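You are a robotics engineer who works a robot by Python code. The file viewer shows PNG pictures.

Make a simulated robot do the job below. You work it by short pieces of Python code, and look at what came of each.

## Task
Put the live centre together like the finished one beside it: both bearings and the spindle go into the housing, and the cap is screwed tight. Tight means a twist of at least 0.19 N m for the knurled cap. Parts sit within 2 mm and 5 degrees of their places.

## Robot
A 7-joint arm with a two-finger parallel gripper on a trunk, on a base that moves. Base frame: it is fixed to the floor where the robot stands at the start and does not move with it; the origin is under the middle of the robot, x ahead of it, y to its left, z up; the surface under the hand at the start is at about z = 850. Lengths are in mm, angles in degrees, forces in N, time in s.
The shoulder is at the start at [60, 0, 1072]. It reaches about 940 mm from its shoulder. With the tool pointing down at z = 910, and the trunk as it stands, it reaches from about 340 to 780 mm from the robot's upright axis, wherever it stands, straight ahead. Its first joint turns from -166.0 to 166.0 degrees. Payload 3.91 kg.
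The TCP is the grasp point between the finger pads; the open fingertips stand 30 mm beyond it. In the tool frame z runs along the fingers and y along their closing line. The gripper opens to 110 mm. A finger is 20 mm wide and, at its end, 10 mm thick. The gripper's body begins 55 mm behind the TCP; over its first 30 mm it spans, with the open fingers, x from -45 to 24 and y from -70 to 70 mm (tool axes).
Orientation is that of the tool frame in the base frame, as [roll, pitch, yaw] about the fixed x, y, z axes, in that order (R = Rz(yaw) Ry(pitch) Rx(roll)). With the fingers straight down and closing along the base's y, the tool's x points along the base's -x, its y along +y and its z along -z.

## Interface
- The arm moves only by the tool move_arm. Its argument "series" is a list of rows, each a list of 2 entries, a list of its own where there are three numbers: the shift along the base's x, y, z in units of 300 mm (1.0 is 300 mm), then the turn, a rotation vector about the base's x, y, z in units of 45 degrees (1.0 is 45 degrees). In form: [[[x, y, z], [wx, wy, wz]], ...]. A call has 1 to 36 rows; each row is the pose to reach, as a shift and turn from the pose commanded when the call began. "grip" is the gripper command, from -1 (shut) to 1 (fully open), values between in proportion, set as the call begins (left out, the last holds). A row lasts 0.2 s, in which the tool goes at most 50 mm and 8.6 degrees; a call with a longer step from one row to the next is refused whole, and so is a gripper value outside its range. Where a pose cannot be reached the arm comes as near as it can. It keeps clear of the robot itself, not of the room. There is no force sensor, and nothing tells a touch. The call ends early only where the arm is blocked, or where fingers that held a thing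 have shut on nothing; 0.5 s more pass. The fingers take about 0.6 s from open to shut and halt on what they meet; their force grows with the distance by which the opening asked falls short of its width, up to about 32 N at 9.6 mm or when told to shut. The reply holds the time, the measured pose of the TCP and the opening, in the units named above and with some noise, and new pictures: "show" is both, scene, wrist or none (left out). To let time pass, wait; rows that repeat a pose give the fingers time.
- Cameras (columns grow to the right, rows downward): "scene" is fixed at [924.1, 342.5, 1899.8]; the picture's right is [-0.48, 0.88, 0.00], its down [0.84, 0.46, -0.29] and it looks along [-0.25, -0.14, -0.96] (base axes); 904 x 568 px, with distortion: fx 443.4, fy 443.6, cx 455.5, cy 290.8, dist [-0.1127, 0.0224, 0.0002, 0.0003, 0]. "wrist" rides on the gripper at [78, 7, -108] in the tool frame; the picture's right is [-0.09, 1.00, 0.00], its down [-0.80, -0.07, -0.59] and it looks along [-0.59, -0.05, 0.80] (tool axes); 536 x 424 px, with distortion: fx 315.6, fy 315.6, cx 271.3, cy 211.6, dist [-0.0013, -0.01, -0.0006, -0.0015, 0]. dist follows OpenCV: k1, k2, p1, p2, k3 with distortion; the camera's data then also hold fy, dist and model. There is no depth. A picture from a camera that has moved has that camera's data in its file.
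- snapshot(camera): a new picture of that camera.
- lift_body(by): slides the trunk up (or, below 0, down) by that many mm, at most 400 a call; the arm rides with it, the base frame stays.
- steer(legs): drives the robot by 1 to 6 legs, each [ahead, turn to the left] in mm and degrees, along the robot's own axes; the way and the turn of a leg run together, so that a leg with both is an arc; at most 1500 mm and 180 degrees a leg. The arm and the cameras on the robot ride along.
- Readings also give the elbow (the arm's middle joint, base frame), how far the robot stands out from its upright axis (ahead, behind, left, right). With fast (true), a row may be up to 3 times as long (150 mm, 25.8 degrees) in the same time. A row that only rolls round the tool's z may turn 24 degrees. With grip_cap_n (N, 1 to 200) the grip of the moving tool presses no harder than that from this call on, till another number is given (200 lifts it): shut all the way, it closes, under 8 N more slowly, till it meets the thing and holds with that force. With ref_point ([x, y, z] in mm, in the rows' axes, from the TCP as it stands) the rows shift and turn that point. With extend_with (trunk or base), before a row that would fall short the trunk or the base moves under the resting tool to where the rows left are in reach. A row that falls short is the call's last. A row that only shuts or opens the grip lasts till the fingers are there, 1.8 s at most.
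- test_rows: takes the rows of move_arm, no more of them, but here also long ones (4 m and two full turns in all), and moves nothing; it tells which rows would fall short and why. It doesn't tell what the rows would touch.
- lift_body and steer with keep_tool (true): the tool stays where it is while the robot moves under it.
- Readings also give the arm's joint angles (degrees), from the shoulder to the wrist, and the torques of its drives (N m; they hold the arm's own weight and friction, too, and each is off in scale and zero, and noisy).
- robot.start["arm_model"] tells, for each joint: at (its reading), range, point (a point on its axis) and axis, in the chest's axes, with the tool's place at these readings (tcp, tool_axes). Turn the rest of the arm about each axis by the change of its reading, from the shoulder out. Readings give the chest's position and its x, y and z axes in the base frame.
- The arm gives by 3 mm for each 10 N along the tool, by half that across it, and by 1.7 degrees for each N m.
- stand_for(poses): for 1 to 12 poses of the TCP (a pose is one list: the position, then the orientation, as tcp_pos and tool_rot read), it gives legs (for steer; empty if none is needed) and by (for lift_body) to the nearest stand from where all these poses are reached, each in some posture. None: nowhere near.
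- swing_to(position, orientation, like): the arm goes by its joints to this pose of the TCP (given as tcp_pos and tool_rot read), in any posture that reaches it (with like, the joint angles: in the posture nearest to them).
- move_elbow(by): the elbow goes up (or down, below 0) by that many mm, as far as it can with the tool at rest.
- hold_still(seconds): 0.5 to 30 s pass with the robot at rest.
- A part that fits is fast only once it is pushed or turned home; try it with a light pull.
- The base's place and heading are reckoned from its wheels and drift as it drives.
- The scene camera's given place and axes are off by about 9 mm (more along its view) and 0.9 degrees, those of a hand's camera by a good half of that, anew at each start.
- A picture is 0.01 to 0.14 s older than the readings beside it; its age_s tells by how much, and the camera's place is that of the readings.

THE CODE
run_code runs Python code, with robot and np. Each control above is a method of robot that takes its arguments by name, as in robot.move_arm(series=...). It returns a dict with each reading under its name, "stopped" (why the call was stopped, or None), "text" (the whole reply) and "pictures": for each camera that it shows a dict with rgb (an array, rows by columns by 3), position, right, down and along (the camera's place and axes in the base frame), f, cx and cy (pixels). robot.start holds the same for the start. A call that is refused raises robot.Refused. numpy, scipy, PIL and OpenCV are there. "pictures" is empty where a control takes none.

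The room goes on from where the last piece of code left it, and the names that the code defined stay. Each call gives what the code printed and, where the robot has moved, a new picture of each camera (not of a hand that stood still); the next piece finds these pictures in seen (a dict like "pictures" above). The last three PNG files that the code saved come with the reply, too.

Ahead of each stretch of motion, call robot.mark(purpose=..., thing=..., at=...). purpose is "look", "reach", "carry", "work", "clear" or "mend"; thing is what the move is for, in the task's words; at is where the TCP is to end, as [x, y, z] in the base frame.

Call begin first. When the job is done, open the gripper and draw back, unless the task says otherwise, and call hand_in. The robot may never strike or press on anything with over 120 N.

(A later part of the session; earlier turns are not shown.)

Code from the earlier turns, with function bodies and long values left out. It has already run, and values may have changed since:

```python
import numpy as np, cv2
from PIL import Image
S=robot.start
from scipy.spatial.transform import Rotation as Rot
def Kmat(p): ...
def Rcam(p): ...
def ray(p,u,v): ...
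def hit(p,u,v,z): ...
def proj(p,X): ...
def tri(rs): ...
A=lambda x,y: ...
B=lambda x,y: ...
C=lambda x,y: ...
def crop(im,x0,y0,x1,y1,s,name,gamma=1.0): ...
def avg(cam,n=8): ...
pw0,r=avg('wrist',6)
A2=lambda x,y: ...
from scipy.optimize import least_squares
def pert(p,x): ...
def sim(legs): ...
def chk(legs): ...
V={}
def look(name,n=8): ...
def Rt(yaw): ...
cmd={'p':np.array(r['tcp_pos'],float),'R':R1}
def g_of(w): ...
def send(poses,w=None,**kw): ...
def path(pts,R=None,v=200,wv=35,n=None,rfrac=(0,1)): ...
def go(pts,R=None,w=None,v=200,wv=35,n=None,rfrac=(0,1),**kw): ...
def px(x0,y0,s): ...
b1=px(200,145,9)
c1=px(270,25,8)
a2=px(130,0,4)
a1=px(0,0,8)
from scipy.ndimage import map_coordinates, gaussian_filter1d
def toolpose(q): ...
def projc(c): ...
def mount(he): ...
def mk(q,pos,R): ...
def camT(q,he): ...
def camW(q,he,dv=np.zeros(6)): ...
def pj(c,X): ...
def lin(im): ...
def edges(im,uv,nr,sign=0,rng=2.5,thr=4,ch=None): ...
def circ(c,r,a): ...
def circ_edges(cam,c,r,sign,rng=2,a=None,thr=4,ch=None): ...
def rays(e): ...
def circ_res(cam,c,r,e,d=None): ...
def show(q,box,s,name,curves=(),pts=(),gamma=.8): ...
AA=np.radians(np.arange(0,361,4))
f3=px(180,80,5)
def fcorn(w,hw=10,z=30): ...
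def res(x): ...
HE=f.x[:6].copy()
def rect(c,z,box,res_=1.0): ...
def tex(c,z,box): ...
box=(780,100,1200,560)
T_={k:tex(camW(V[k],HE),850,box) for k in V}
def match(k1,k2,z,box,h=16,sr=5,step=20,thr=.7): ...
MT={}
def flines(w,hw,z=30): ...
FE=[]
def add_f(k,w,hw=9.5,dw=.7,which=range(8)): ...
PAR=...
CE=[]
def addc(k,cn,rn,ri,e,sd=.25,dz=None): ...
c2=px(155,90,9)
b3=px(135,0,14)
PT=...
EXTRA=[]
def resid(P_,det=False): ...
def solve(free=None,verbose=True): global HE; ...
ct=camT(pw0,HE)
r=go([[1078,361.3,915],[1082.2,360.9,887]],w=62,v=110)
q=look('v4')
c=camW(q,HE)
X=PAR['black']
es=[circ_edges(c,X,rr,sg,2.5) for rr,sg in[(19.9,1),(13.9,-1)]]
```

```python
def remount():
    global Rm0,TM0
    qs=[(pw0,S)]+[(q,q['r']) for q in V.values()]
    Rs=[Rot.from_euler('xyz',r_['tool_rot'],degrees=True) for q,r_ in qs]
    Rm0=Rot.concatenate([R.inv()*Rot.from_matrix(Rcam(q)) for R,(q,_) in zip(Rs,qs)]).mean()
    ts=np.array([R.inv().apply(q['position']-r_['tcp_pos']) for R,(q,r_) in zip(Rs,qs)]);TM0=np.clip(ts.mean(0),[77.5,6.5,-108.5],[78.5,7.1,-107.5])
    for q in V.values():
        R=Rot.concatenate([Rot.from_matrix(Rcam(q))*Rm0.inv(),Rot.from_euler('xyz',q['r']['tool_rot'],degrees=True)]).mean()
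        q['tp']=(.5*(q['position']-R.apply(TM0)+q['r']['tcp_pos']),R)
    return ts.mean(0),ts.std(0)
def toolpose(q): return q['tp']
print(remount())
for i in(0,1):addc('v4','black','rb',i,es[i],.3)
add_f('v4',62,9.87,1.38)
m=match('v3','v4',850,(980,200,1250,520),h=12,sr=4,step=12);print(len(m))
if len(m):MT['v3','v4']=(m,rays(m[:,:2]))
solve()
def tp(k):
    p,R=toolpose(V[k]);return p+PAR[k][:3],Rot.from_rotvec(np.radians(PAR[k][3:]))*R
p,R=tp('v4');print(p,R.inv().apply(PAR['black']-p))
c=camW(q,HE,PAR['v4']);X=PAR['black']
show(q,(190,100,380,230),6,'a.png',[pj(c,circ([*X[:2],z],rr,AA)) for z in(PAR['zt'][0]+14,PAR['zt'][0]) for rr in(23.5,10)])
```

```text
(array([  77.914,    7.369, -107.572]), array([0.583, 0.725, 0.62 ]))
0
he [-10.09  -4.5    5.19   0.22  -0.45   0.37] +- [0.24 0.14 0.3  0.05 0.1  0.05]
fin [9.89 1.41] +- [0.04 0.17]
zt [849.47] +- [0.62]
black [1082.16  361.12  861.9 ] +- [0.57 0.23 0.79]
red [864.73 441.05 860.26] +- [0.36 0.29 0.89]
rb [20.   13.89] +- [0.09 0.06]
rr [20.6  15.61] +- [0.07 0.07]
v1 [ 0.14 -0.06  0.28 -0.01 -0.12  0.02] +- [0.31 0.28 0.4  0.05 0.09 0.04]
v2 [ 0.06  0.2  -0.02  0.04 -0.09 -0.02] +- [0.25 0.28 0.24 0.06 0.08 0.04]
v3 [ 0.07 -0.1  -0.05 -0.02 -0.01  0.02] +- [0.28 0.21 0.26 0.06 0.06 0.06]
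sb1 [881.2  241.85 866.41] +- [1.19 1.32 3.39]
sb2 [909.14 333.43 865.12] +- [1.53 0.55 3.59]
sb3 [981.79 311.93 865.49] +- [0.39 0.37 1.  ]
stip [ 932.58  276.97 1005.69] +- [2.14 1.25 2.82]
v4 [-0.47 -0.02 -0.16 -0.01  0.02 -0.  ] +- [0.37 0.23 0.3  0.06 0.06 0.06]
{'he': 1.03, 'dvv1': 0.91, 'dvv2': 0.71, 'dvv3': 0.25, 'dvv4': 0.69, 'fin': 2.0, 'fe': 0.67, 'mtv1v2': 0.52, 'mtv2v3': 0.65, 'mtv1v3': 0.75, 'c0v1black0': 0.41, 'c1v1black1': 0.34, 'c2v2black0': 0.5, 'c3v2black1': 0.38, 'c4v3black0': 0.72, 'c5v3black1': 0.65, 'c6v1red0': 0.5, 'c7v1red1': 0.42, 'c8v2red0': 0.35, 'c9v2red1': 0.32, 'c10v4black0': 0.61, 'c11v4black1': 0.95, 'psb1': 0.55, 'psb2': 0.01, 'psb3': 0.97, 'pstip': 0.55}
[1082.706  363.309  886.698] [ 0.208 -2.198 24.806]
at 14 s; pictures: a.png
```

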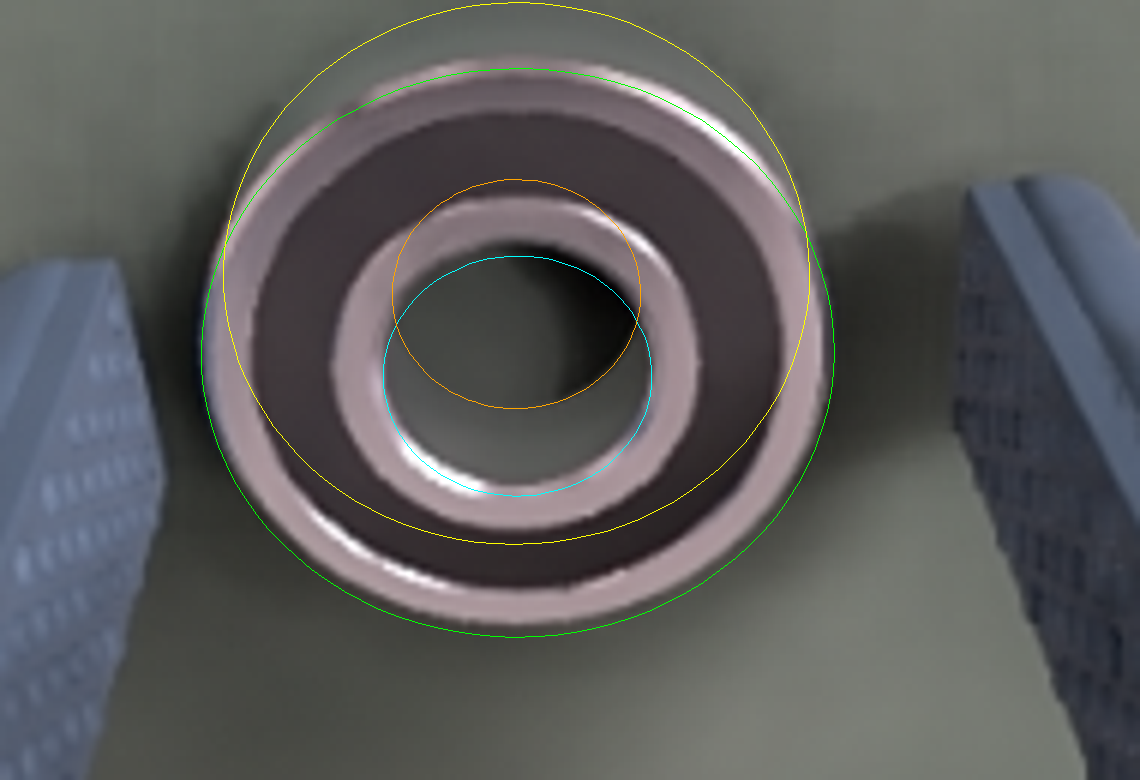

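```python
r=send([(cmd['p']+[-.3,-1.5,-1.3],cmd['R'])])
r=send([(cmd['p'],cmd['R'])],w=0,grip_cap_n=22)
q=look('g1');q['r']=r;remount()
def held(q,X0,rs,rng=3,ch=None,tilt=False,a=None):
    c=camT(q,HE);X=np.array(X0,float)
    for it in range(2):
        es=[circ_edges(c,X,rr,sg,rng if it==0 else 1.5,ch=ch,a=a) for rr,sg in rs];ds=[rays(e) for e in es]
        def cam(x):
            if not tilt:return c
            R=Rot.from_rotvec(np.radians([x[3],x[4],0])).inv();return mk(c,x[:3]+R.apply(c['position']-x[:3]),R*Rot.from_matrix(Rcam(c)))
        f=least_squares(lambda x:np.concatenate([circ_res(cam(x),x[:3],rr,e,d) for (rr,_),e,d in zip(rs,es,ds)]),np.r_[X,0,0] if tilt else X,loss='soft_l1',f_scale=.3);X=f.x[:3]
    return f.x,np.std(f.fun),len(f.fun)
RB=[(PAR['rb'][0],1),(PAR['rb'][1],-1)]
print(held(q,[0,0,23.5],RB),held(q,[0,0,23.5],RB,tilt=True),held(V['v4'],[.2,-2.2,24.8],RB,tilt=True))
```

```text
cmd [1081.9  359.4  885.7] [180.    0.  173.4] | got [1082.6, 363.5, 885.5] [-180.0, -0.2, 173.4] w 61.8 stop None t 14.4
  q [0.7, 70.7, 7.8, 37.5, -7.8, 72.2, 4.3] tau [0.66, -35.91, 0.13, -7.71, -0.05, -0.03, -0.04] chest [311.0, 430.8, 1073.7]
cmd [1081.9  359.4  885.7] [180.    0.  173.4] | got [1082.7, 363.3, 885.6] [-180.0, -0.2, 173.4] w 46.4 stop None t 15.8
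  q [0.7, 70.7, 7.8, 37.3, -7.7, 72.3, 4.2] tau [0.22, -35.03, 0.1, -7.86, -0.03, 0.03, 0.01] chest [310.9, 430.8, 1073.7]
(array([ 0.391,  0.03 , 24.049]), np.float64(0.3030576851718461), 120) (array([ 0.099, -0.003, 24.654, -0.256, -1.182]), np.float64(0.25932866794232334), 120) (array([ 0.182, -2.219, 24.856, -0.279, -0.382]), np.float64(0.24168093997500725), 120)
at 16 s; pictures: scene, wrist
```

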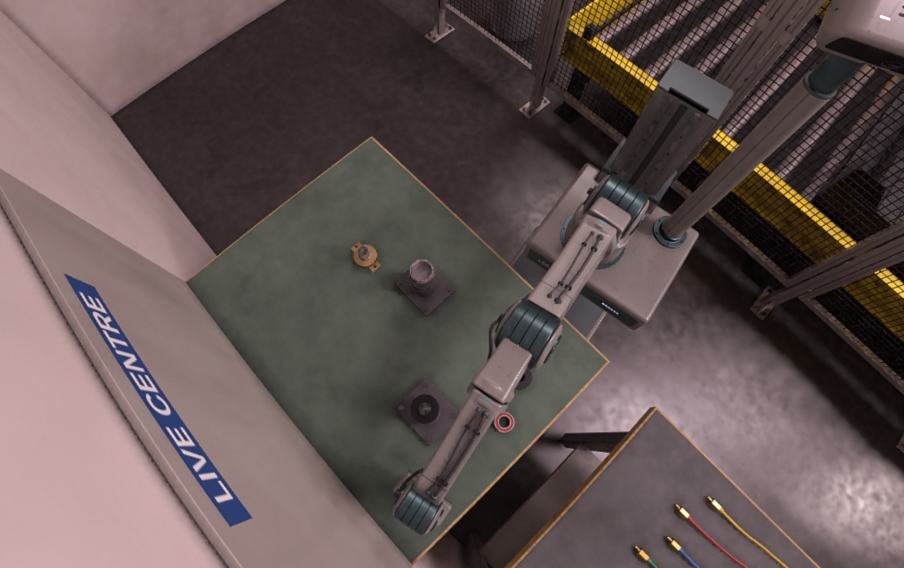

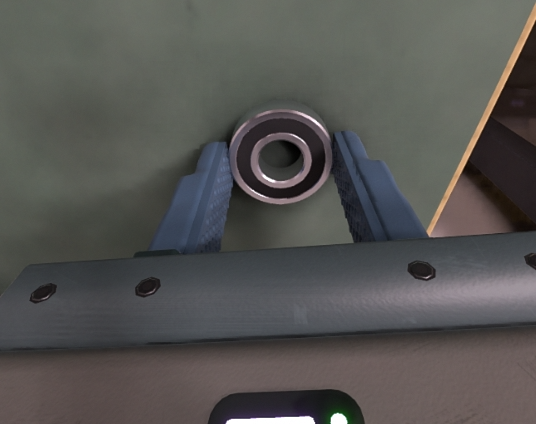

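```python
c=camW(V['v1'],HE,PAR['v1']);H=hit(c,*a1(238,548),970);print(H)
robot.mark(purpose="carry",thing="black bearing into the housing",at=[float(H[0]),float(H[1]),1001])
YH=134
r=go([[1076,362,935],[1010,355,1040],[890,310,1092],[H[0]+58,H[1]+55,1090]],Rt(YH),v=190,rfrac=(.25,1))
q=look('h1');q['r']=r;remount()
print(held(q,[0,0,24],RB),held(q,[0,0,24],RB,tilt=True))
crop(q['rgb'],60,10,280,160,6,'a.png',.9)
```

```text
[674.426 111.748 970.   ]
cmd [ 732.426  166.748 1090.   ] [180.   0. 134.] | got [731.1, 170.0, 1089.9] [-180.0, -0.1, 134.0] w 46.4 stop None t 19.3
  q [23.3, 12.6, -6.1, 107.0, 1.6, 60.4, 9.4] tau [0.07, -18.51, -0.78, -7.75, -0.19, -0.03, 0.06] chest [310.9, 430.9, 1073.7]
(array([ 0.396, -0.03 , 24.065]), np.float64(0.29400492489694097), 120) (array([ 0.212, -0.047, 24.456, -0.044, -0.689]), np.float64(0.2871615361670786), 120)
at 19 s; pictures: scene, wrist, a.png
```

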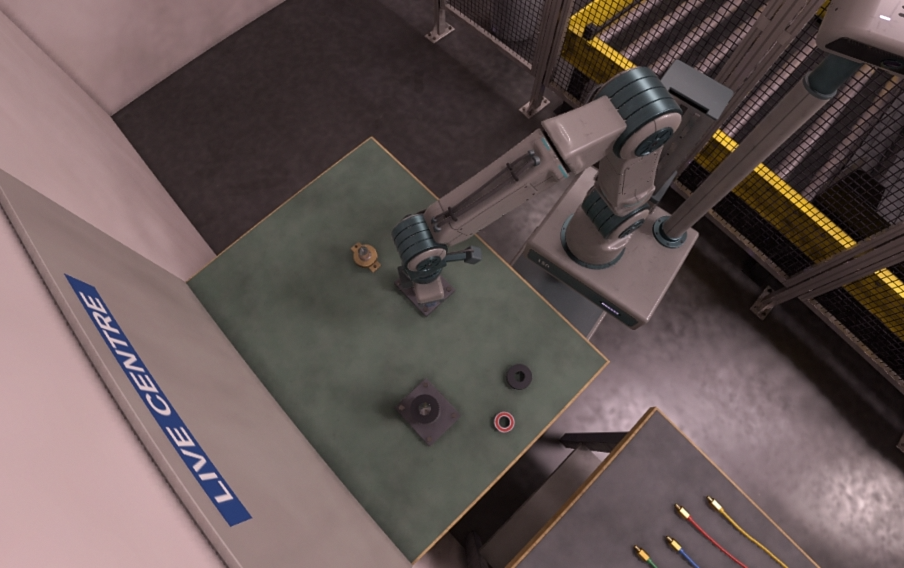

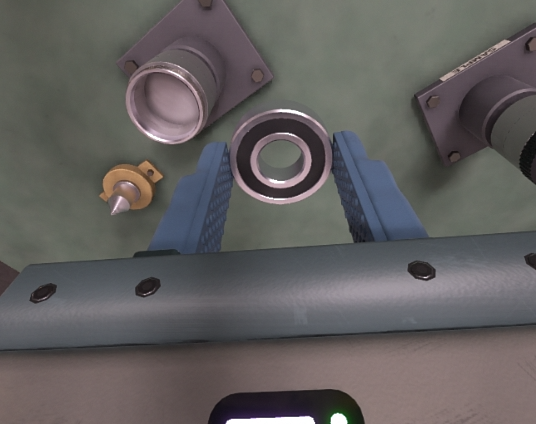

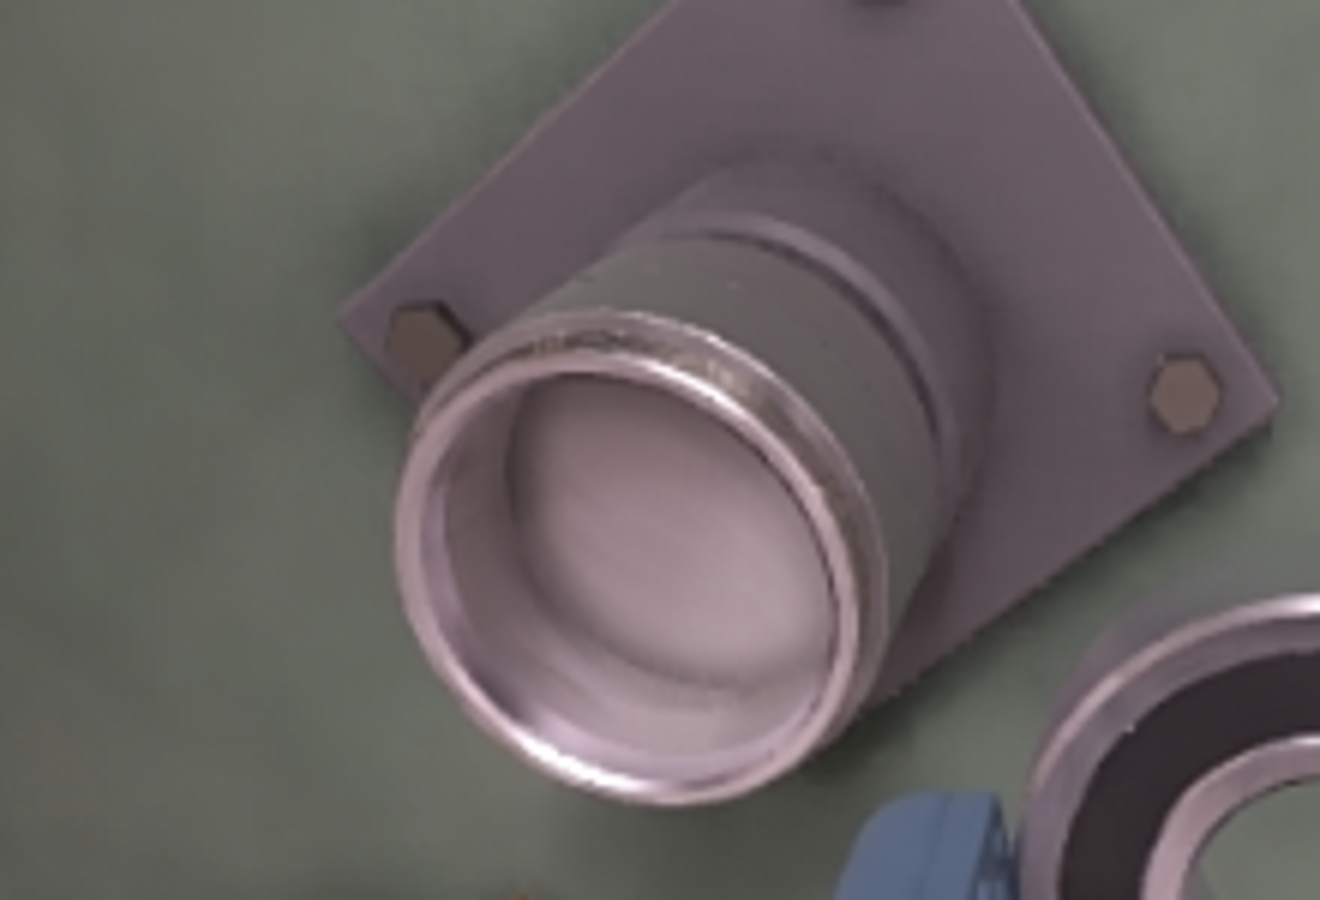

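```python
PAR['h1']=np.zeros(6);h1=px(60,10,6)
PT['hb1']=[('v1',a1(967,660)),('h1',h1(1184,396))]
PAR['hb1']=tri([ray(camW(V[k],HE),*u) for k,u in PT['hb1']])[0]
Hh=tri([ray(camW(V['v1'],HE),*a1(242,548)),ray(camW(V['h1'],HE),*h1(632,580))]);print(Hh);H=Hh[0]
for a,b in[('v1','h1'),('v2','h1')]:
    m=match(a,b,849.5,(600,-100,1000,420),step=16);print(a,b,len(m))
    if len(m):MT[a,b]=(m,rays(m[:,:2]))
E={}
for k,box,s,nm in[('v1',(0,30,80,105),12,'a.png'),('h1',(115,55,220,150),10,'b.png')]:
    c=camW(V[k],HE);E[k]=circ_edges(c,H,27.3,-1,2)
    show(V[k],box,s,nm,[pj(c,circ(H,27.5,AA)),pj(c,circ(H-[0,0,4],23.6,AA)),pj(c,circ(H-[0,0,30],23.6,AA))],[E[k]])
crop(V['h1']['rgb'],90,150,175,225,12,'c.png',.9)
```

```text
(array([673.814, 117.339, 975.911]), [np.float64(0.5985497135027609), np.float64(0.5985497135026778)])
v1 h1 16
v2 h1 10
at 19 s; pictures: a.png, b.png, c.png
```

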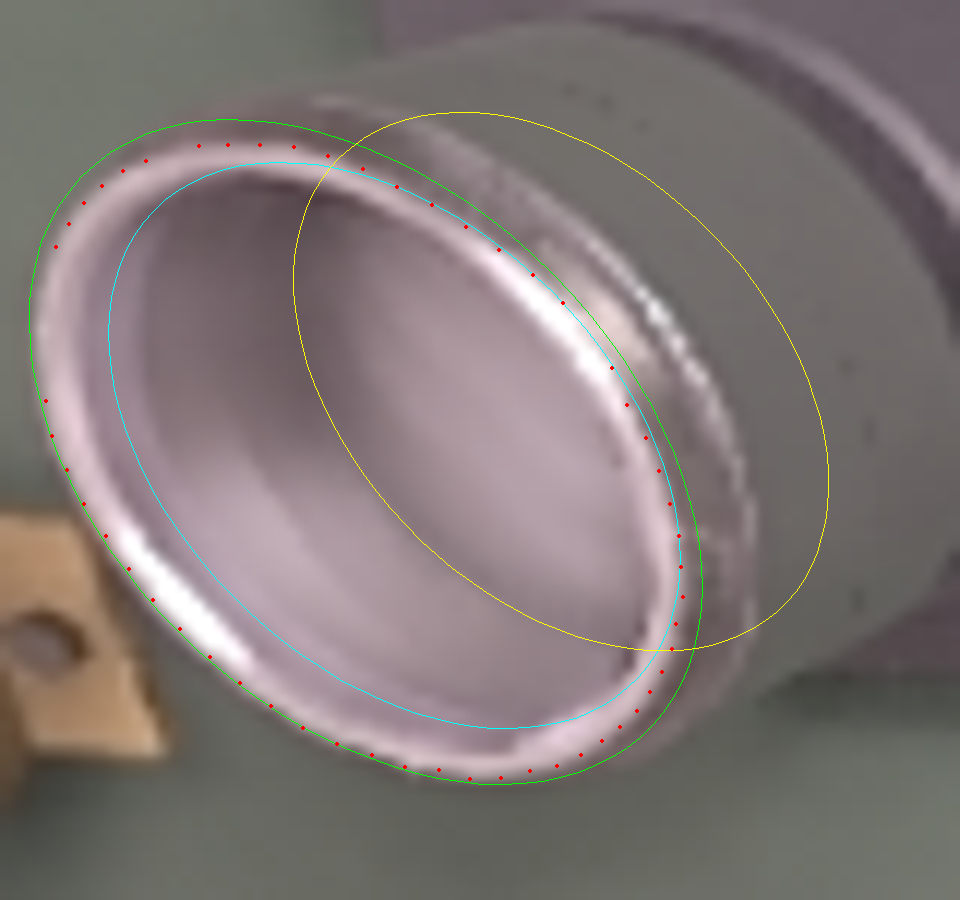

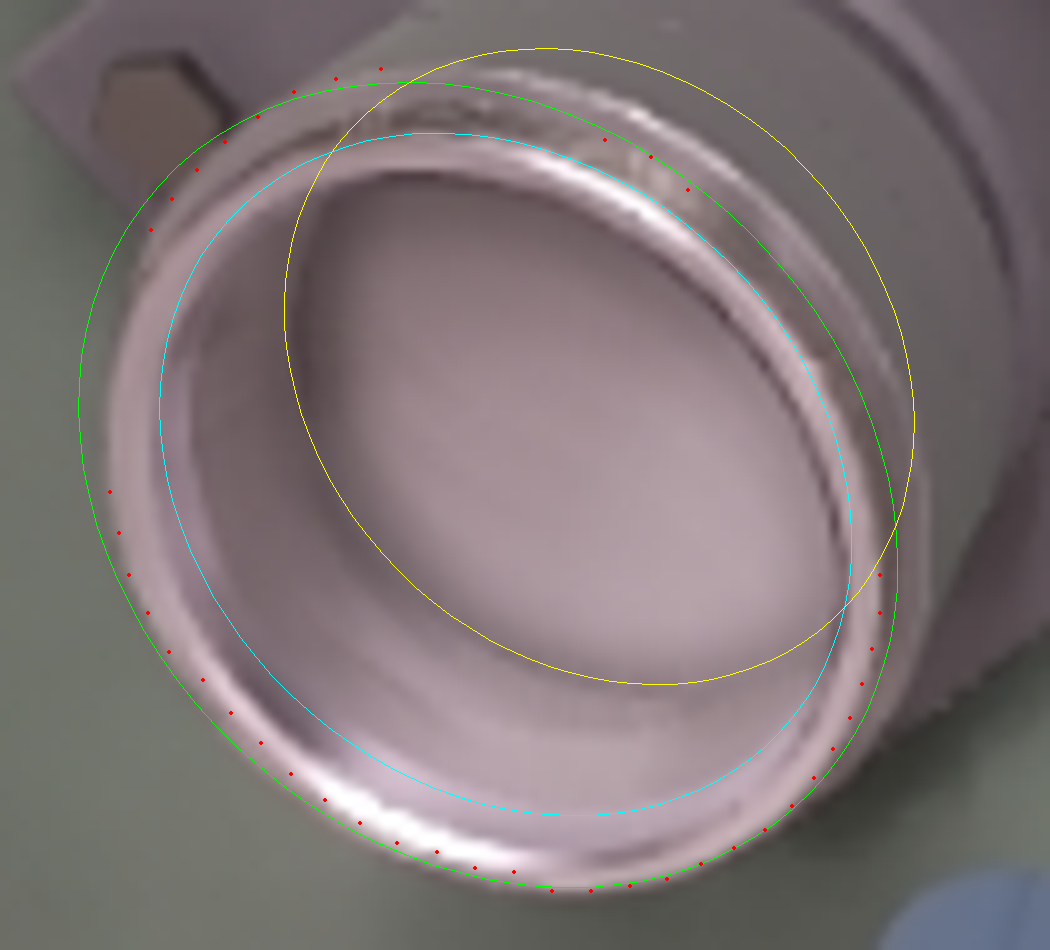

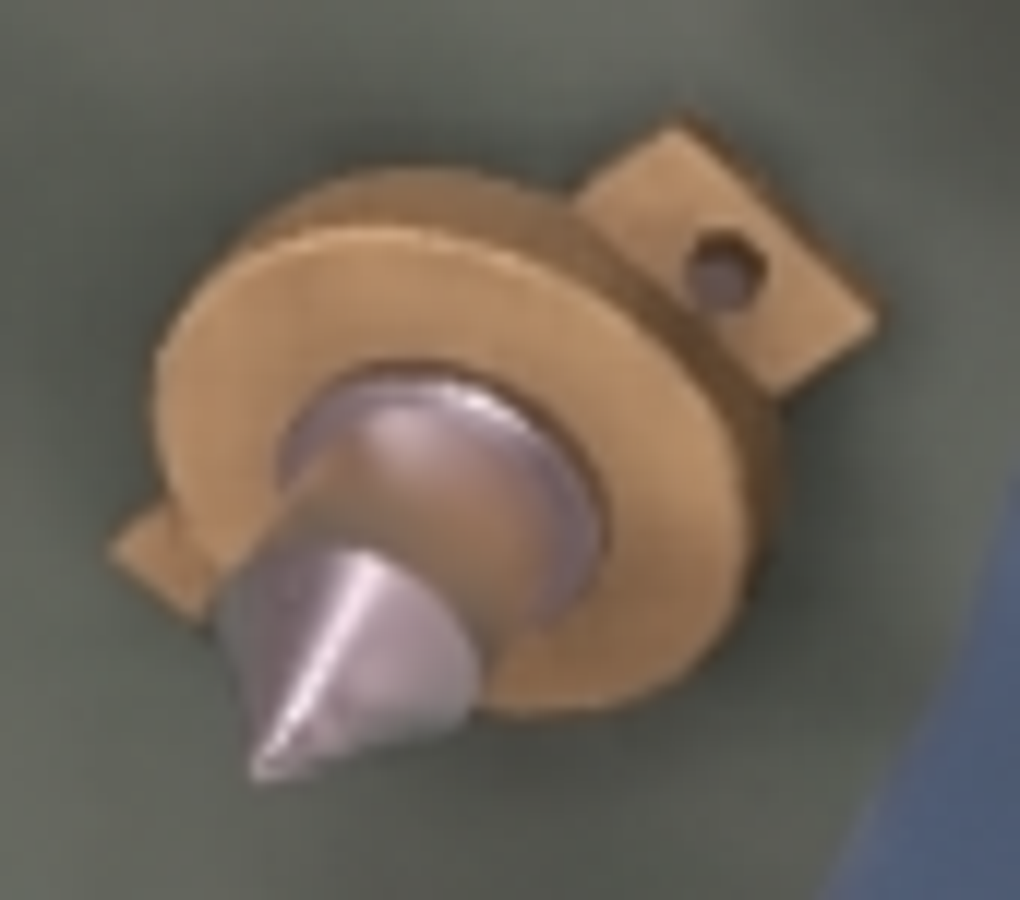

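```python
def fit_xy(c,X,r_,sg,rngs=(3,1.5,1.2),a=None,ch=None,thr=4):
    X=np.array(X,float)
    for rng in rngs:
        e=circ_edges(c,X,r_,sg,rng,a=a,ch=ch,thr=thr);d=rays(e)
        f=least_squares(lambda x:circ_res(c,[x[0],x[1],X[2]],x[2],e,d),[X[0],X[1],r_],loss='cauchy',f_scale=.4);X[:2]=f.x[:2];r_=f.x[2]
    return X,r_,e[np.abs(f.fun)<.8],np.std(f.fun)
PAR['H']=H.copy();PAR['rh']=np.array([26.1,24.])
for k in('v1','h1'):
    c=camW(V[k],HE);X,r_,e,sd=fit_xy(c,H+[.5,-.5,0],26.1,-1);print(k,X,r_,len(e),sd);addc(k,'H','rh',0,e,.5);E[k]=[e]
    X,r_,e,sd=fit_xy(c,X,23.9,1,(1.3,1.2));print(k,X,r_,len(e),sd);addc(k,'H','rh',1,e,.7);E[k].append(e)
solve();H=PAR['H']
for k,box,s,nm in[('v1',(0,30,80,105),12,'a.png'),('h1',(115,55,220,150),10,'b.png')]:
    c=camW(V[k],HE,PAR[k])
    show(V[k],box,s,nm,[pj(c,circ(H,PAR['rh'][0],AA)),pj(c,circ(H-[0,0,6],23.5,AA)),pj(c,circ(H-[0,0,30],23.5,AA))],E[k])
```

```text
v1 [674.066 116.493 975.911] 26.272049177316227 60 0.2277836573978114
v1 [673.918 116.977 975.911] 23.661366270704026 56 0.36726904795692866
h1 [674.866 116.155 975.911] 25.975006264513404 53 0.43177372413334286
h1 [674.999 116.482 975.911] 23.600920372615125 48 0.41133159437690503
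he [-10.    -4.48   5.3    0.21  -0.51   0.39] +- [0.21 0.14 0.29 0.05 0.08 0.05]
fin [9.89 1.39] +- [0.04 0.17]
zt [849.41] +- [0.56]
black [1082.09  361.18  861.79] +- [0.55 0.22 0.73]
red [864.68 441.25 860.28] +- [0.34 0.28 0.86]
rb [20.   13.89] +- [0.08 0.06]
rr [20.59 15.61] +- [0.07 0.07]
v1 [ 0.12  0.01  0.13  0.03 -0.08 -0.  ] +- [0.27 0.27 0.27 0.05 0.07 0.04]
v2 [-0.01  0.32 -0.05  0.06 -0.05 -0.05] +- [0.23 0.33 0.22 0.07 0.06 0.05]
v3 [ 0.03 -0.04 -0.04 -0.01 -0.    0.01] +- [0.26 0.2  0.26 0.06 0.06 0.06]
sb1 [880.95 242.15 866.36] +- [1.19 1.31 3.39]
sb2 [908.98 333.65 865.09] +- [1.53 0.55 3.58]
sb3 [981.69 312.06 865.31] +- [0.37 0.36 0.98]
stip [ 932.35  277.09 1005.52] +- [2.15 1.24 2.84]
v4 [-0.44  0.02 -0.13 -0.01  0.02 -0.  ] +- [0.35 0.22 0.27 0.06 0.06 0.06]
h1 [ 0.12 -0.29  0.09 -0.04 -0.01  0.  ] +- [0.25 0.37 0.25 0.07 0.05 0.05]
hb1 [724.68 148.65 865.46] +- [0.45 0.78 2.14]
H [674.9  113.85 971.78] +- [0.3  0.64 0.93]
rh [26.5  24.02] +- [0.1  0.11]
{'he': 1.05, 'dvv1': 0.64, 'dvv2': 0.79, 'dvv3': 0.15, 'dvv4': 0.64, 'dvh1': 0.54, 'fin': 1.97, 'fe': 0.68, 'mtv1v2': 0.52, 'mtv2v3': 0.68, 'mtv1v3': 0.67, 'mtv1h1': 0.46, 'mtv2h1': 0.42, 'c0v1black0': 0.41, 'c1v1black1': 0.34, 'c2v2black0': 0.5, 'c3v2black1': 0.38, 'c4v3black0': 0.71, 'c5v3black1': 0.66, 'c6v1red0': 0.5, 'c7v1red1': 0.42, 'c8v2red0': 0.35, 'c9v2red1': 0.32, 'c10v4black0': 0.61, 'c11v4black1': 0.96, 'c12v1H0': 0.51, 'c13v1H1': 0.52, 'c14h1H0': 0.67, 'c15h1H1': 0.57, 'psb1': 0.55, 'psb2': 0.01, 'psb3': 0.97, 'pstip': 0.55, 'phb1': 0.36}
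at 19 s; pictures: a.png, b.png
```

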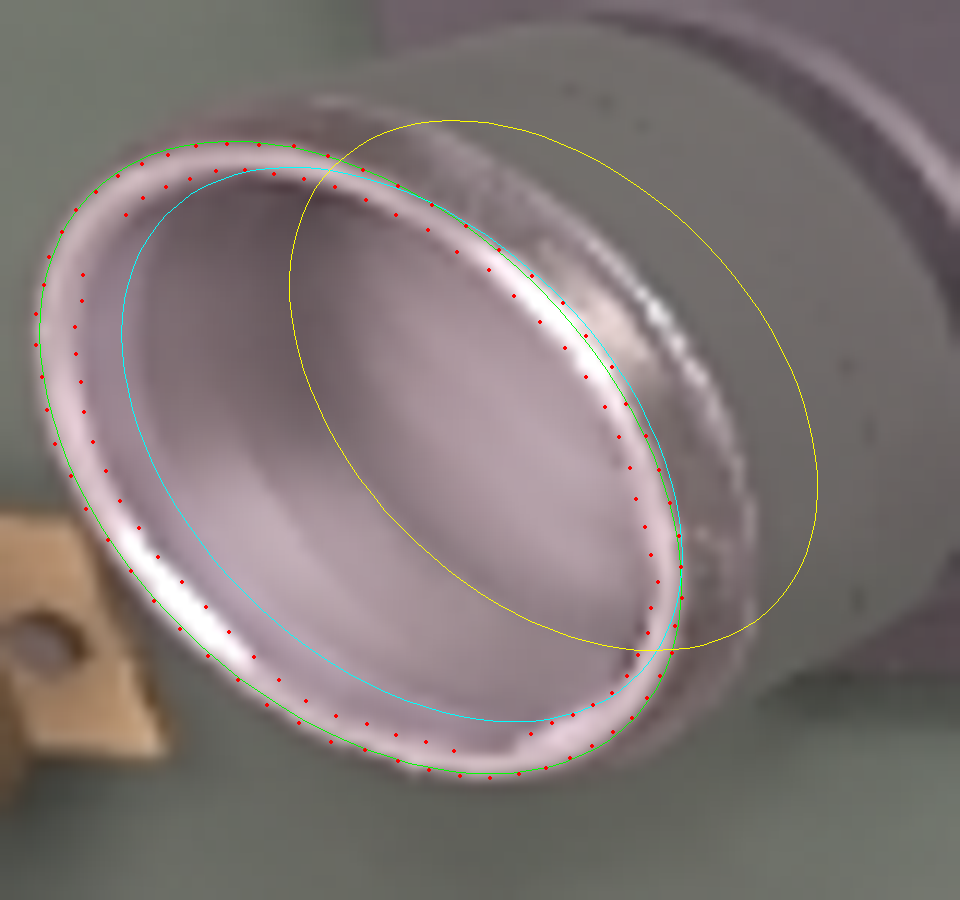

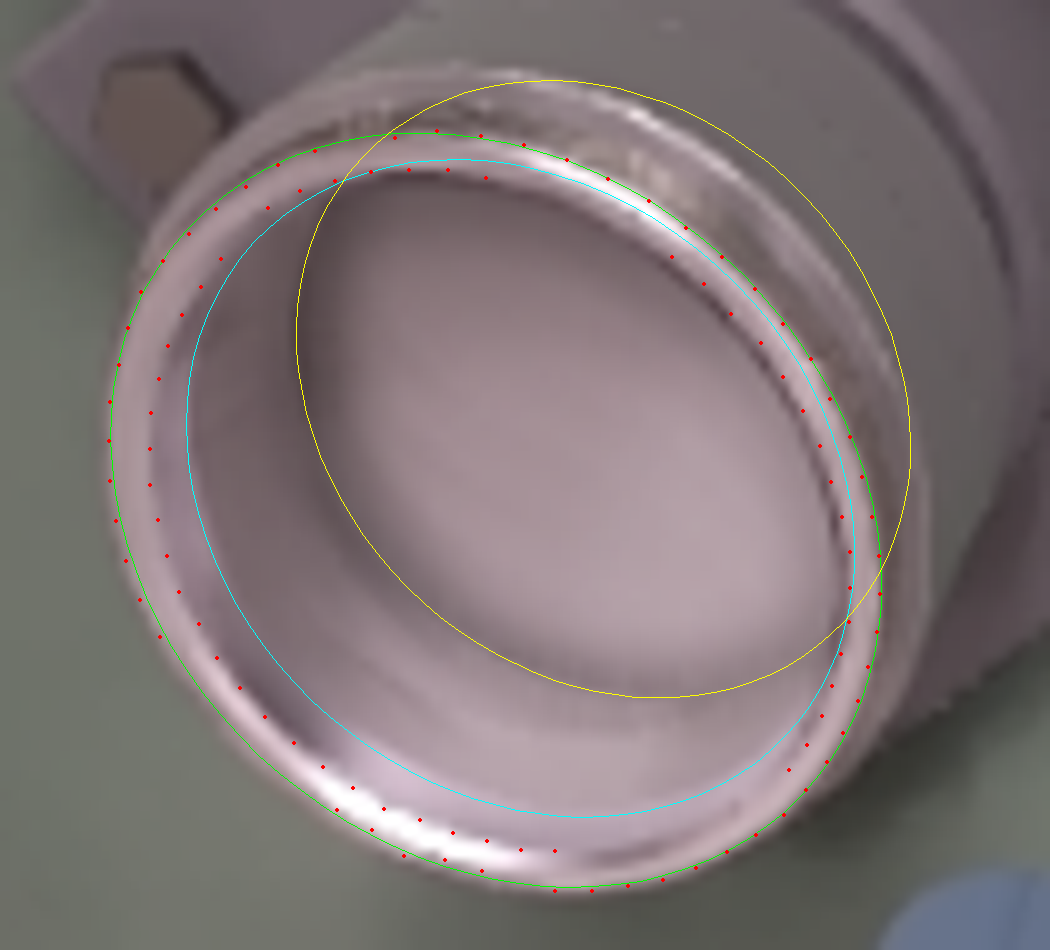

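```python
def view(k,r,n=8):
    q=look(k,n);q['r']=r;q['cmd']=cmd['p'].copy();remount();PAR[k]=np.zeros(6);p,R=toolpose(q);print(k,'pose',p,R.as_euler('xyz',degrees=True),'err',p-cmd['p']);return q
r=go([[H[0]+4,H[1]+1,1062],[H[0]+.3,H[1]-2.7,1046]],v=110)
q=view('h2',r);c=camW(q,HE)
show(q,(200,50,360,215),6,'a.png',[pj(c,circ(H,PAR['rh'][0],AA)),pj(c,circ(H,PAR['rh'][1],AA))])
```

```text
cmd [ 675.204  111.152 1046.   ] [180.   0. 134.] | got [675.1, 112.1, 1049.6] [-180.0, 0.1, 134.0] w 46.4 stop None t 21.0
  q [30.7, 14.7, -9.6, 112.0, 3.1, 53.4, -2.5] tau [0.44, -18.76, -1.0, -7.24, -0.1, -0.05, 0.0] chest [310.8, 430.8, 1073.7]
h2 pose [ 674.848  112.535 1049.327] [179.998   0.003 134.062] err [-0.356  1.382  3.327]
at 21 s; pictures: scene, wrist, a.png
```

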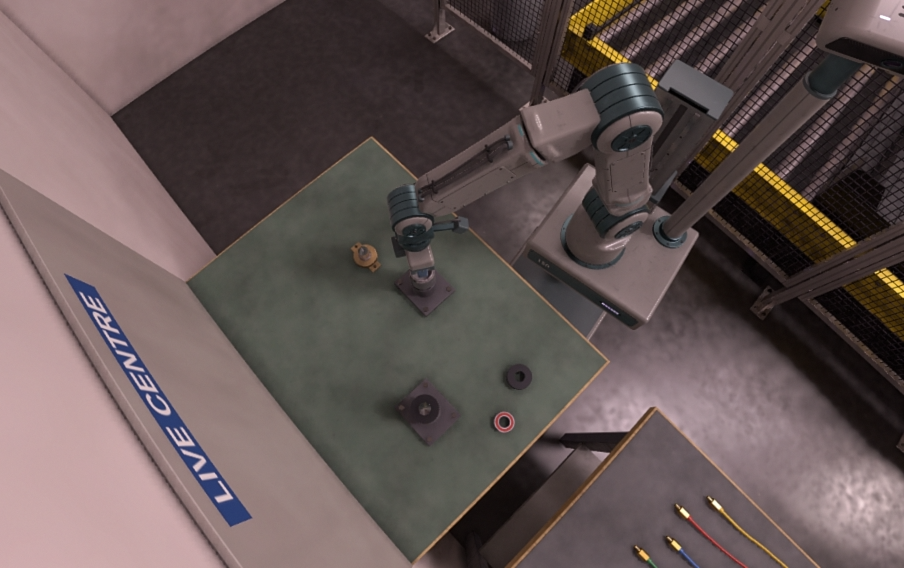

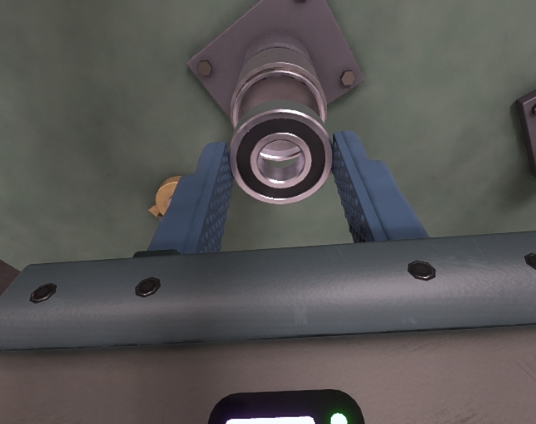

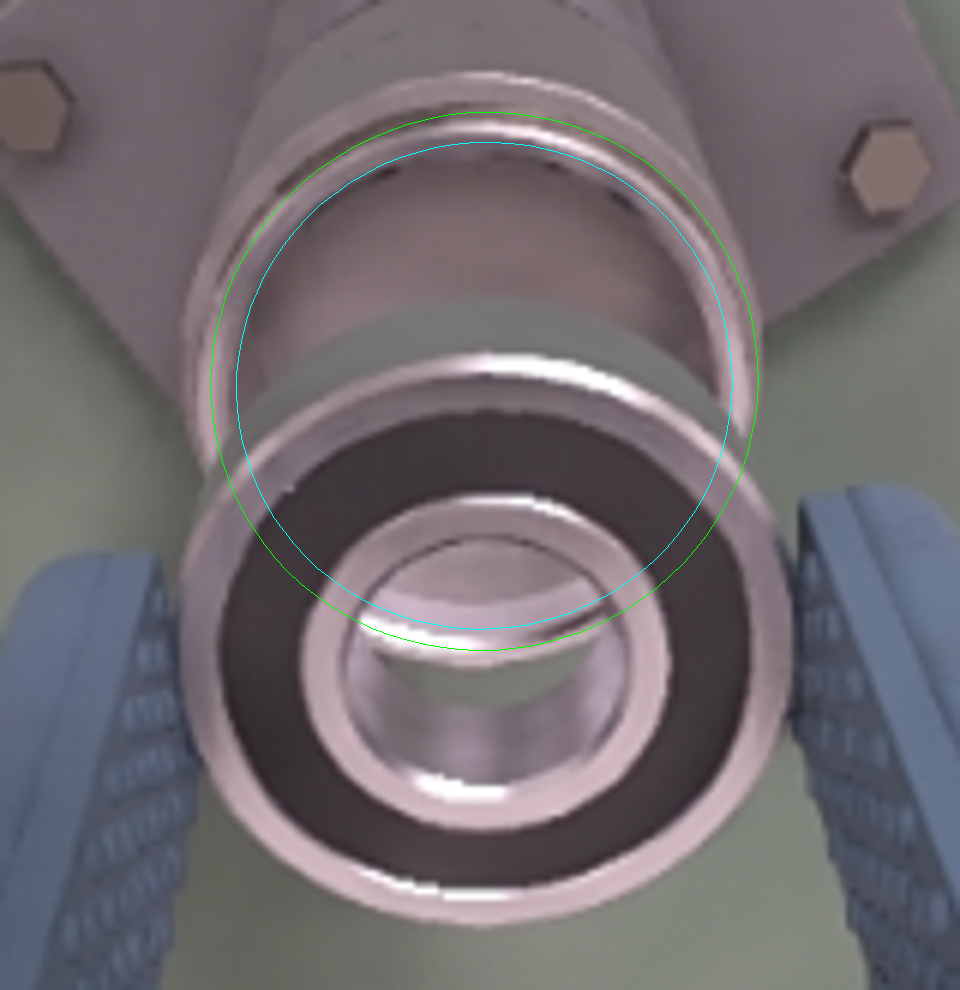

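```python
def hexfit(c,X,R_=5.6):
    # centre of a bolt head's top by colour contrast (brown on violet)
    X=np.array(X,float);im,ok=rect(c,X[2],(X[0]-12,X[1]-12,X[0]+12.01,X[1]+12.01),.2)
    g=cv2.GaussianBlur(im,(0,0),1.0).mean(2);gx,gy=np.gradient(g)
    def score(p):
        th=p[3]+np.arange(6)*np.pi/3;n=np.stack([np.cos(th),np.sin(th)],1);t=np.stack([-n[:,1],n[:,0]],1);s=np.linspace(-.45,.45,9)
        pts=(p[:2]+p[2]*(n[:,None]+s[None,:,None]*t[:,None])+12)/.2
        v=-(map_coordinates(gx,pts.reshape(-1,2).T,order=1).reshape(6,9)*n[:,:1]+map_coordinates(gy,pts.reshape(-1,2).T,order=1).reshape(6,9)*n[:,1:]).mean(1)
        return -np.sum(np.sign(v)*np.sqrt(np.abs(v)+.05))
    from scipy.optimize import minimize
    best=min((np.array([dx,dy,rr,a]) for dx in np.arange(-2.5,2.6,.5) for dy in np.arange(-2.5,2.6,.5) for rr in(5.1,) for a in np.radians(np.arange(0,60,12))),key=score)
    p=minimize(score,best,method='Nelder-Mead',options={'initial_simplex':best+np.r_[np.zeros((1,4)),np.diag([.3,.3,.3,.1])]}).x
    return pj(c,X+[p[0],p[1],0])[0],p
c=camW(V['v1'],HE,PAR['v1'])
PAR['hb2']=hit(c,*a1(870,162),865.4);PAR['hb3']=hit(c,*a1(258,113),865.4);PAR['hb4']=hit(camW(V['h1'],HE,PAR['h1']),*h1(425,350),865.4)
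print([PAR[f'hb{i}'] for i in(1,2,3,4)],np.mean([PAR[f'hb{i}'] for i in(1,2,3,4)],0))
def addb(k,names):
    for n in names:
        uv,p=hexfit(camW(V[k],HE,PAR[k]),PAR[n]);print(k,n,uv,p[:3],np.degrees(p[3])%60)
        PT[n]=[o for o in PT.get(n,[]) if o[0]!=k]+[(k,uv)]
addb('v1',['hb1','hb2','hb3','sb1','sb2','sb3']);addb('v2',['sb1','sb2','sb3']);addb('v3',['sb3']);addb('h1',['hb1','sb1']);addb('h2',['hb1','hb4'])
EXTRA.append(lambda P_,c:np.array([P_[n][2]-P_['hb1'][2] for n in['hb2','hb3','hb4','sb1','sb2','sb3']])/.1)
c=camW(V['h2'],HE)
aa=np.r_[np.arange(134-88,134+88,5.),np.arange(-46-14,-46+15,3.)]
X,r_,e,sd=fit_xy(c,H+[-.3,-1.1,0],26.5,-1,(2,1.5,1.2),a=aa);print(X,r_,len(e),sd);addc('h2','H','rh',0,e,.5)
m=match('h1','h2',849.5,(600,-150,950,330),step=16);print(len(m));MT['h1','h2']=(m,rays(m[:,:2]))
solve();H=PAR['H'];print(np.mean([PAR[f'hb{i}'] for i in(1,2,3,4)],0))
p,R=tp('h2');print(p,R.as_euler('xyz',degrees=True),R.inv().apply(H-p),held(V['h2'],[0,0,24],RB))
c=camW(q,HE,PAR['h2']);ct=camT(q,HE)
show(q,(200,50,360,215),6,'a.png',[pj(c,circ(H,PAR['rh'][0],AA)),pj(c,circ(H-[0,0,5],23.5,AA)),pj(ct,circ([.4,0,37.3],23.5,AA)),pj(ct,circ([.4,0,37.3],10,AA))],[e])
```

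```text
[array([724.682, 148.648, 865.461]), array([651.986, 170.294, 865.4  ]), array([624.702,  78.715, 865.4  ]), array([624.844,  77.665, 865.4  ])] [656.554 118.83  865.415]
v1 hb1 [120.59   82.038] [0.46  0.204 5.102] 10.06479877063693
v1 hb2 [109.277  19.998] [0.529 1.143 4.57 ] 55.28529410402186
v1 hb3 [31.526 13.963] [ 0.263 -0.515  5.272] 17.160518014829236
v1 sb1 [217.967 165.523] [-0.62   0.603  4.588] 0.8349097666738821
v1 sb2 [275.48 169.69] [-0.547  0.807  4.774] 12.958953414031063
v1 sb3 [271.99  205.638] [-1.738  1.288  3.828] 12.929539575359911
v2 sb1 [173.083 114.955] [ 0.253 -0.091  5.115] 7.954444039436792
v2 sb2 [259.094 121.845] [0.164 0.005 5.294] 11.29607571292871
v2 sb3 [256.047 178.985] [-0.512  0.468  5.069] 20.80203740365099
v3 sb3 [159.675  15.904] [ 0.183 -0.142  5.18 ] 14.056089582579046
h1 hb1 [257.035  75.512] [ 0.124 -0.017  5.062] 14.836198411105302
h1 sb1 [432.778 101.242] [-0.66  -0.311  4.97 ] 11.409395332489057
h2 hb1 [347.761  77.947] [ 0.437 -0.748  5.181] 13.557466520068202
h2 hb4 [204.102  68.016] [-0.444 -0.49   5.152] 11.639209876614975
[674.901 112.286 971.776] 26.894978287528648 43 0.2892283583232531
12
he [-10.1   -4.43   5.18   0.23  -0.45   0.39] +- [0.22 0.14 0.28 0.05 0.08 0.04]
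fin [9.89 1.42] +- [0.04 0.17]
zt [849.3] +- [0.55]
black [1082.02  361.05  861.78] +- [0.57 0.23 0.74]
red [864.62 441.16 860.14] +- [0.35 0.28 0.84]
rb [20.   13.89] +- [0.08 0.06]
rr [20.61 15.62] +- [0.07 0.07]
v1 [ 0.02  0.08  0.48  0.01 -0.1   0.  ] +- [0.25 0.27 0.39 0.05 0.07 0.04]
v2 [-0.03  0.32  0.06  0.05 -0.07 -0.03] +- [0.23 0.32 0.25 0.06 0.07 0.04]
v3 [-0.01 -0.11 -0.11 -0.01 -0.01 -0.01] +- [0.27 0.21 0.28 0.06 0.06 0.06]
sb1 [881.24 241.64 864.64] +- [0.51 0.37 0.79]
sb2 [908.97 333.69 864.64] +- [0.54 0.43 0.79]
sb3 [981.66 311.76 864.63] +- [0.39 0.38 0.79]
stip [ 932.58  276.87 1005.38] +- [2.16 1.25 2.85]
v4 [-0.56 -0.09 -0.2  -0.01  0.02 -0.  ] +- [0.37 0.23 0.29 0.06 0.06 0.06]
h1 [ 0.11 -0.69  0.44 -0.04  0.    0.02] +- [0.23 0.37 0.37 0.07 0.05 0.05]
hb1 [724.8  148.2  864.64] +- [0.37 0.42 0.78]
H [674.75 112.93 971.26] +- [0.26 0.41 0.63]
rh [26.66 24.12] +- [0.08 0.09]
h2 [ 0.22  0.21 -1.6   0.01  0.01  0.01] +- [0.27 0.32 0.52 0.06 0.05 0.05]
hb2 [652.11 170.72 864.64] +- [0.44 0.62 0.79]
hb3 [624.49  77.16 864.64] +- [0.48 0.77 0.79]
hb4 [624.41  77.75 864.64] +- [0.46 0.58 0.79]
{'he': 1.04, 'dvv1': 0.94, 'dvv2': 0.75, 'dvv3': 0.25, 'dvv4': 0.82, 'dvh1': 1.17, 'dvh2': 2.22, 'fin': 2.01, 'fe': 0.67, 'mtv1v2': 0.52, 'mtv2v3': 0.65, 'mtv1v3': 0.81, 'mtv1h1': 0.47, 'mtv2h1': 0.42, 'mth1h2': 0.46, 'c0v1black0': 0.4, 'c1v1black1': 0.33, 'c2v2black0': 0.5, 'c3v2black1': 0.38, 'c4v3black0': 0.72, 'c5v3black1': 0.65, 'c6v1red0': 0.5, 'c7v1red1': 0.42, 'c8v2red0': 0.35, 'c9v2red1': 0.32, 'c10v4black0': 0.61, 'c11v4black1': 0.95, 'c12v1H0': 0.5, 'c13v1H1': 0.53, 'c14h1H0': 0.67, 'c15h1H1': 0.61, 'c16h2H0': 0.51, 'psb1': 0.71, 'psb2': 0.84, 'psb3': 1.49, 'pstip': 0.57, 'phb1': 0.37, 'phb2': 0.0, 'phb3': 0.0, 'phb4': 0.0, 'x0': 0.03}
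[656.453 118.457 864.637]
[ 675.069  112.74  1047.724] [179.996  -0.014 134.068] [ 0.34  -0.108 76.462] (array([ 0.408, -0.005, 24.037]), np.float64(0.30054922370967496), 120)
at 21 s; pictures: a.png
```

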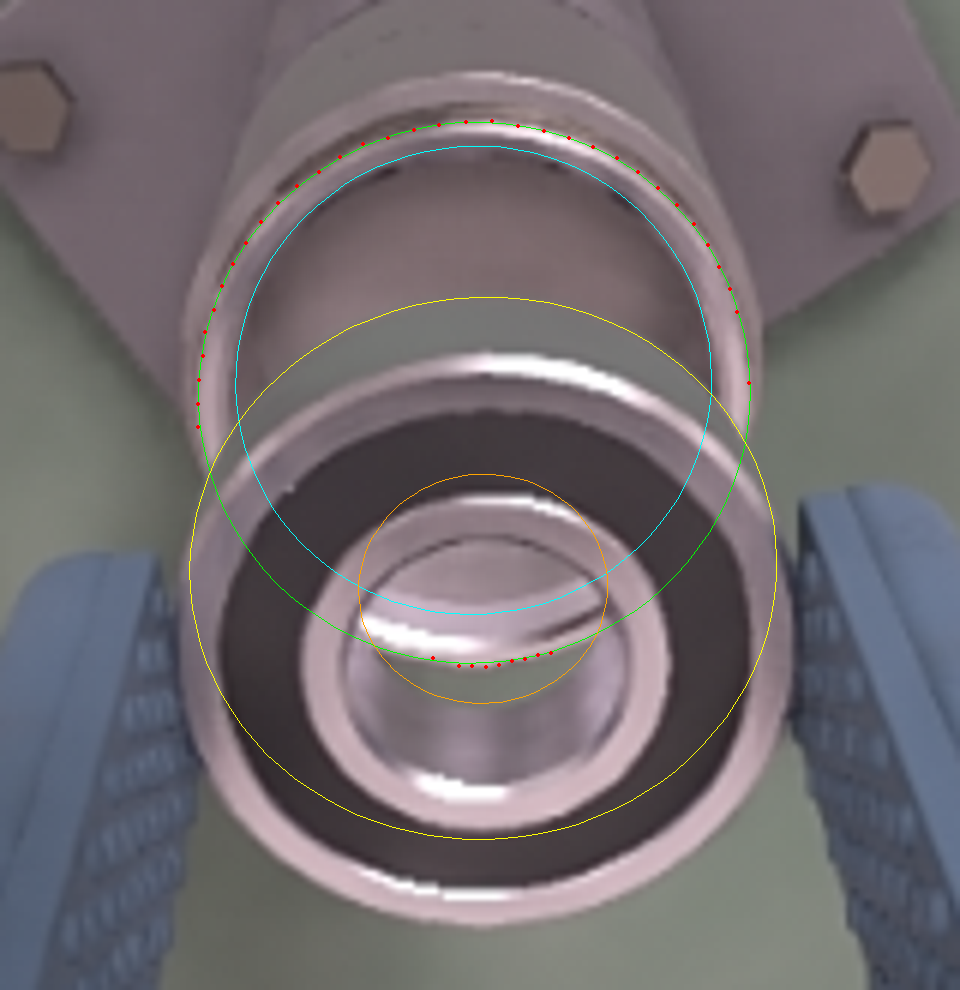

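```python
r=go([cmd['p']+[0,0,-34]],v=60)
q=view('h3',r)
def loc(k,ref='h2',rim=None,bolts=('hb1','hb4'),verbose=True):
    q=V[k];dv=np.zeros(6)
    m=match(ref,k,PAR['zt'][0],(520,-150,950,330),step=14)
    if len(m):
        cr=camW(V[ref],HE,PAR[ref]);d=rays(m[:,:2])@Rcam(cr).T;Xm=cr['position']+d*((PAR['zt'][0]-cr['position'][2])/d[:,2])[:,None]
    ub=[hexfit(camW(q,HE),PAR[n])[0] for n in bolts];e=None
    def res(x):
        c=camW(q,HE,x);o=[x/[1,1,1,.06,.06,.06]]+[(pj(c,PAR[n])[0]-u)/.2 for n,u in zip(bolts,ub)]
        if len(m):o.append((pj(c,Xm)-m[:,2:]).ravel()/.4)
        if e is not None:o.append(circ_res(c,PAR['H'],PAR['rh'][0],e)/.6)
        return np.concatenate(o)
    f=least_squares(res,dv,loss='soft_l1')
    if rim is not None:
        e=circ_edges(camW(q,HE,f.x),PAR['H'],PAR['rh'][0],-1,1.3,a=rim);f=least_squares(res,f.x,loss='soft_l1')
    PAR[k]=f.x;p,R=tp(k)
    print(k,'n',len(m),'rms',f.fun.std().round(2),'dv',f.x.round(2),'TCP',p.round(2),'vs cmd',(p-q['cmd']).round(2),'H in tool',R.inv().apply(PAR['H']-p).round(2))
    return camW(q,HE,f.x)
c=loc('h3');print(held(q,[0,0,24],RB))
show(q,(200,60,360,215),6,'a.png',[pj(c,circ(H,PAR['rh'][0],AA)),pj(c,circ(H,24.1,AA)),pj(ct,circ([.4,0,37.3],23.5,AA))])
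```

```text
cmd [ 675.204  111.152 1012.   ] [180.   0. 134.] | got [675.5, 114.8, 1013.7] [-180.0, 0.0, 134.0] w 46.4 stop None t 22.2
  q [33.4, 17.5, -6.4, 114.5, 2.6, 48.1, -2.0] tau [0.33, -19.79, -0.83, -7.07, 0.0, 0.13, -0.01] chest [311.0, 430.6, 1074.0]
h3 pose [ 674.891  113.806 1013.738] [-179.97    -0.045  134.015] err [-0.313  2.653  1.738]
h3 n 51 rms 0.8 dv [ 0.72 -0.52 -0.29  0.02  0.01  0.03] TCP [ 675.62  113.28 1013.45] vs cmd [0.41 2.13 1.45] H in tool [ 0.3  -0.85 42.19]
(array([ 0.403, -0.001, 24.037]), np.float64(0.3032548564863606), 120)
at 22 s; pictures: scene, wrist, a.png
```

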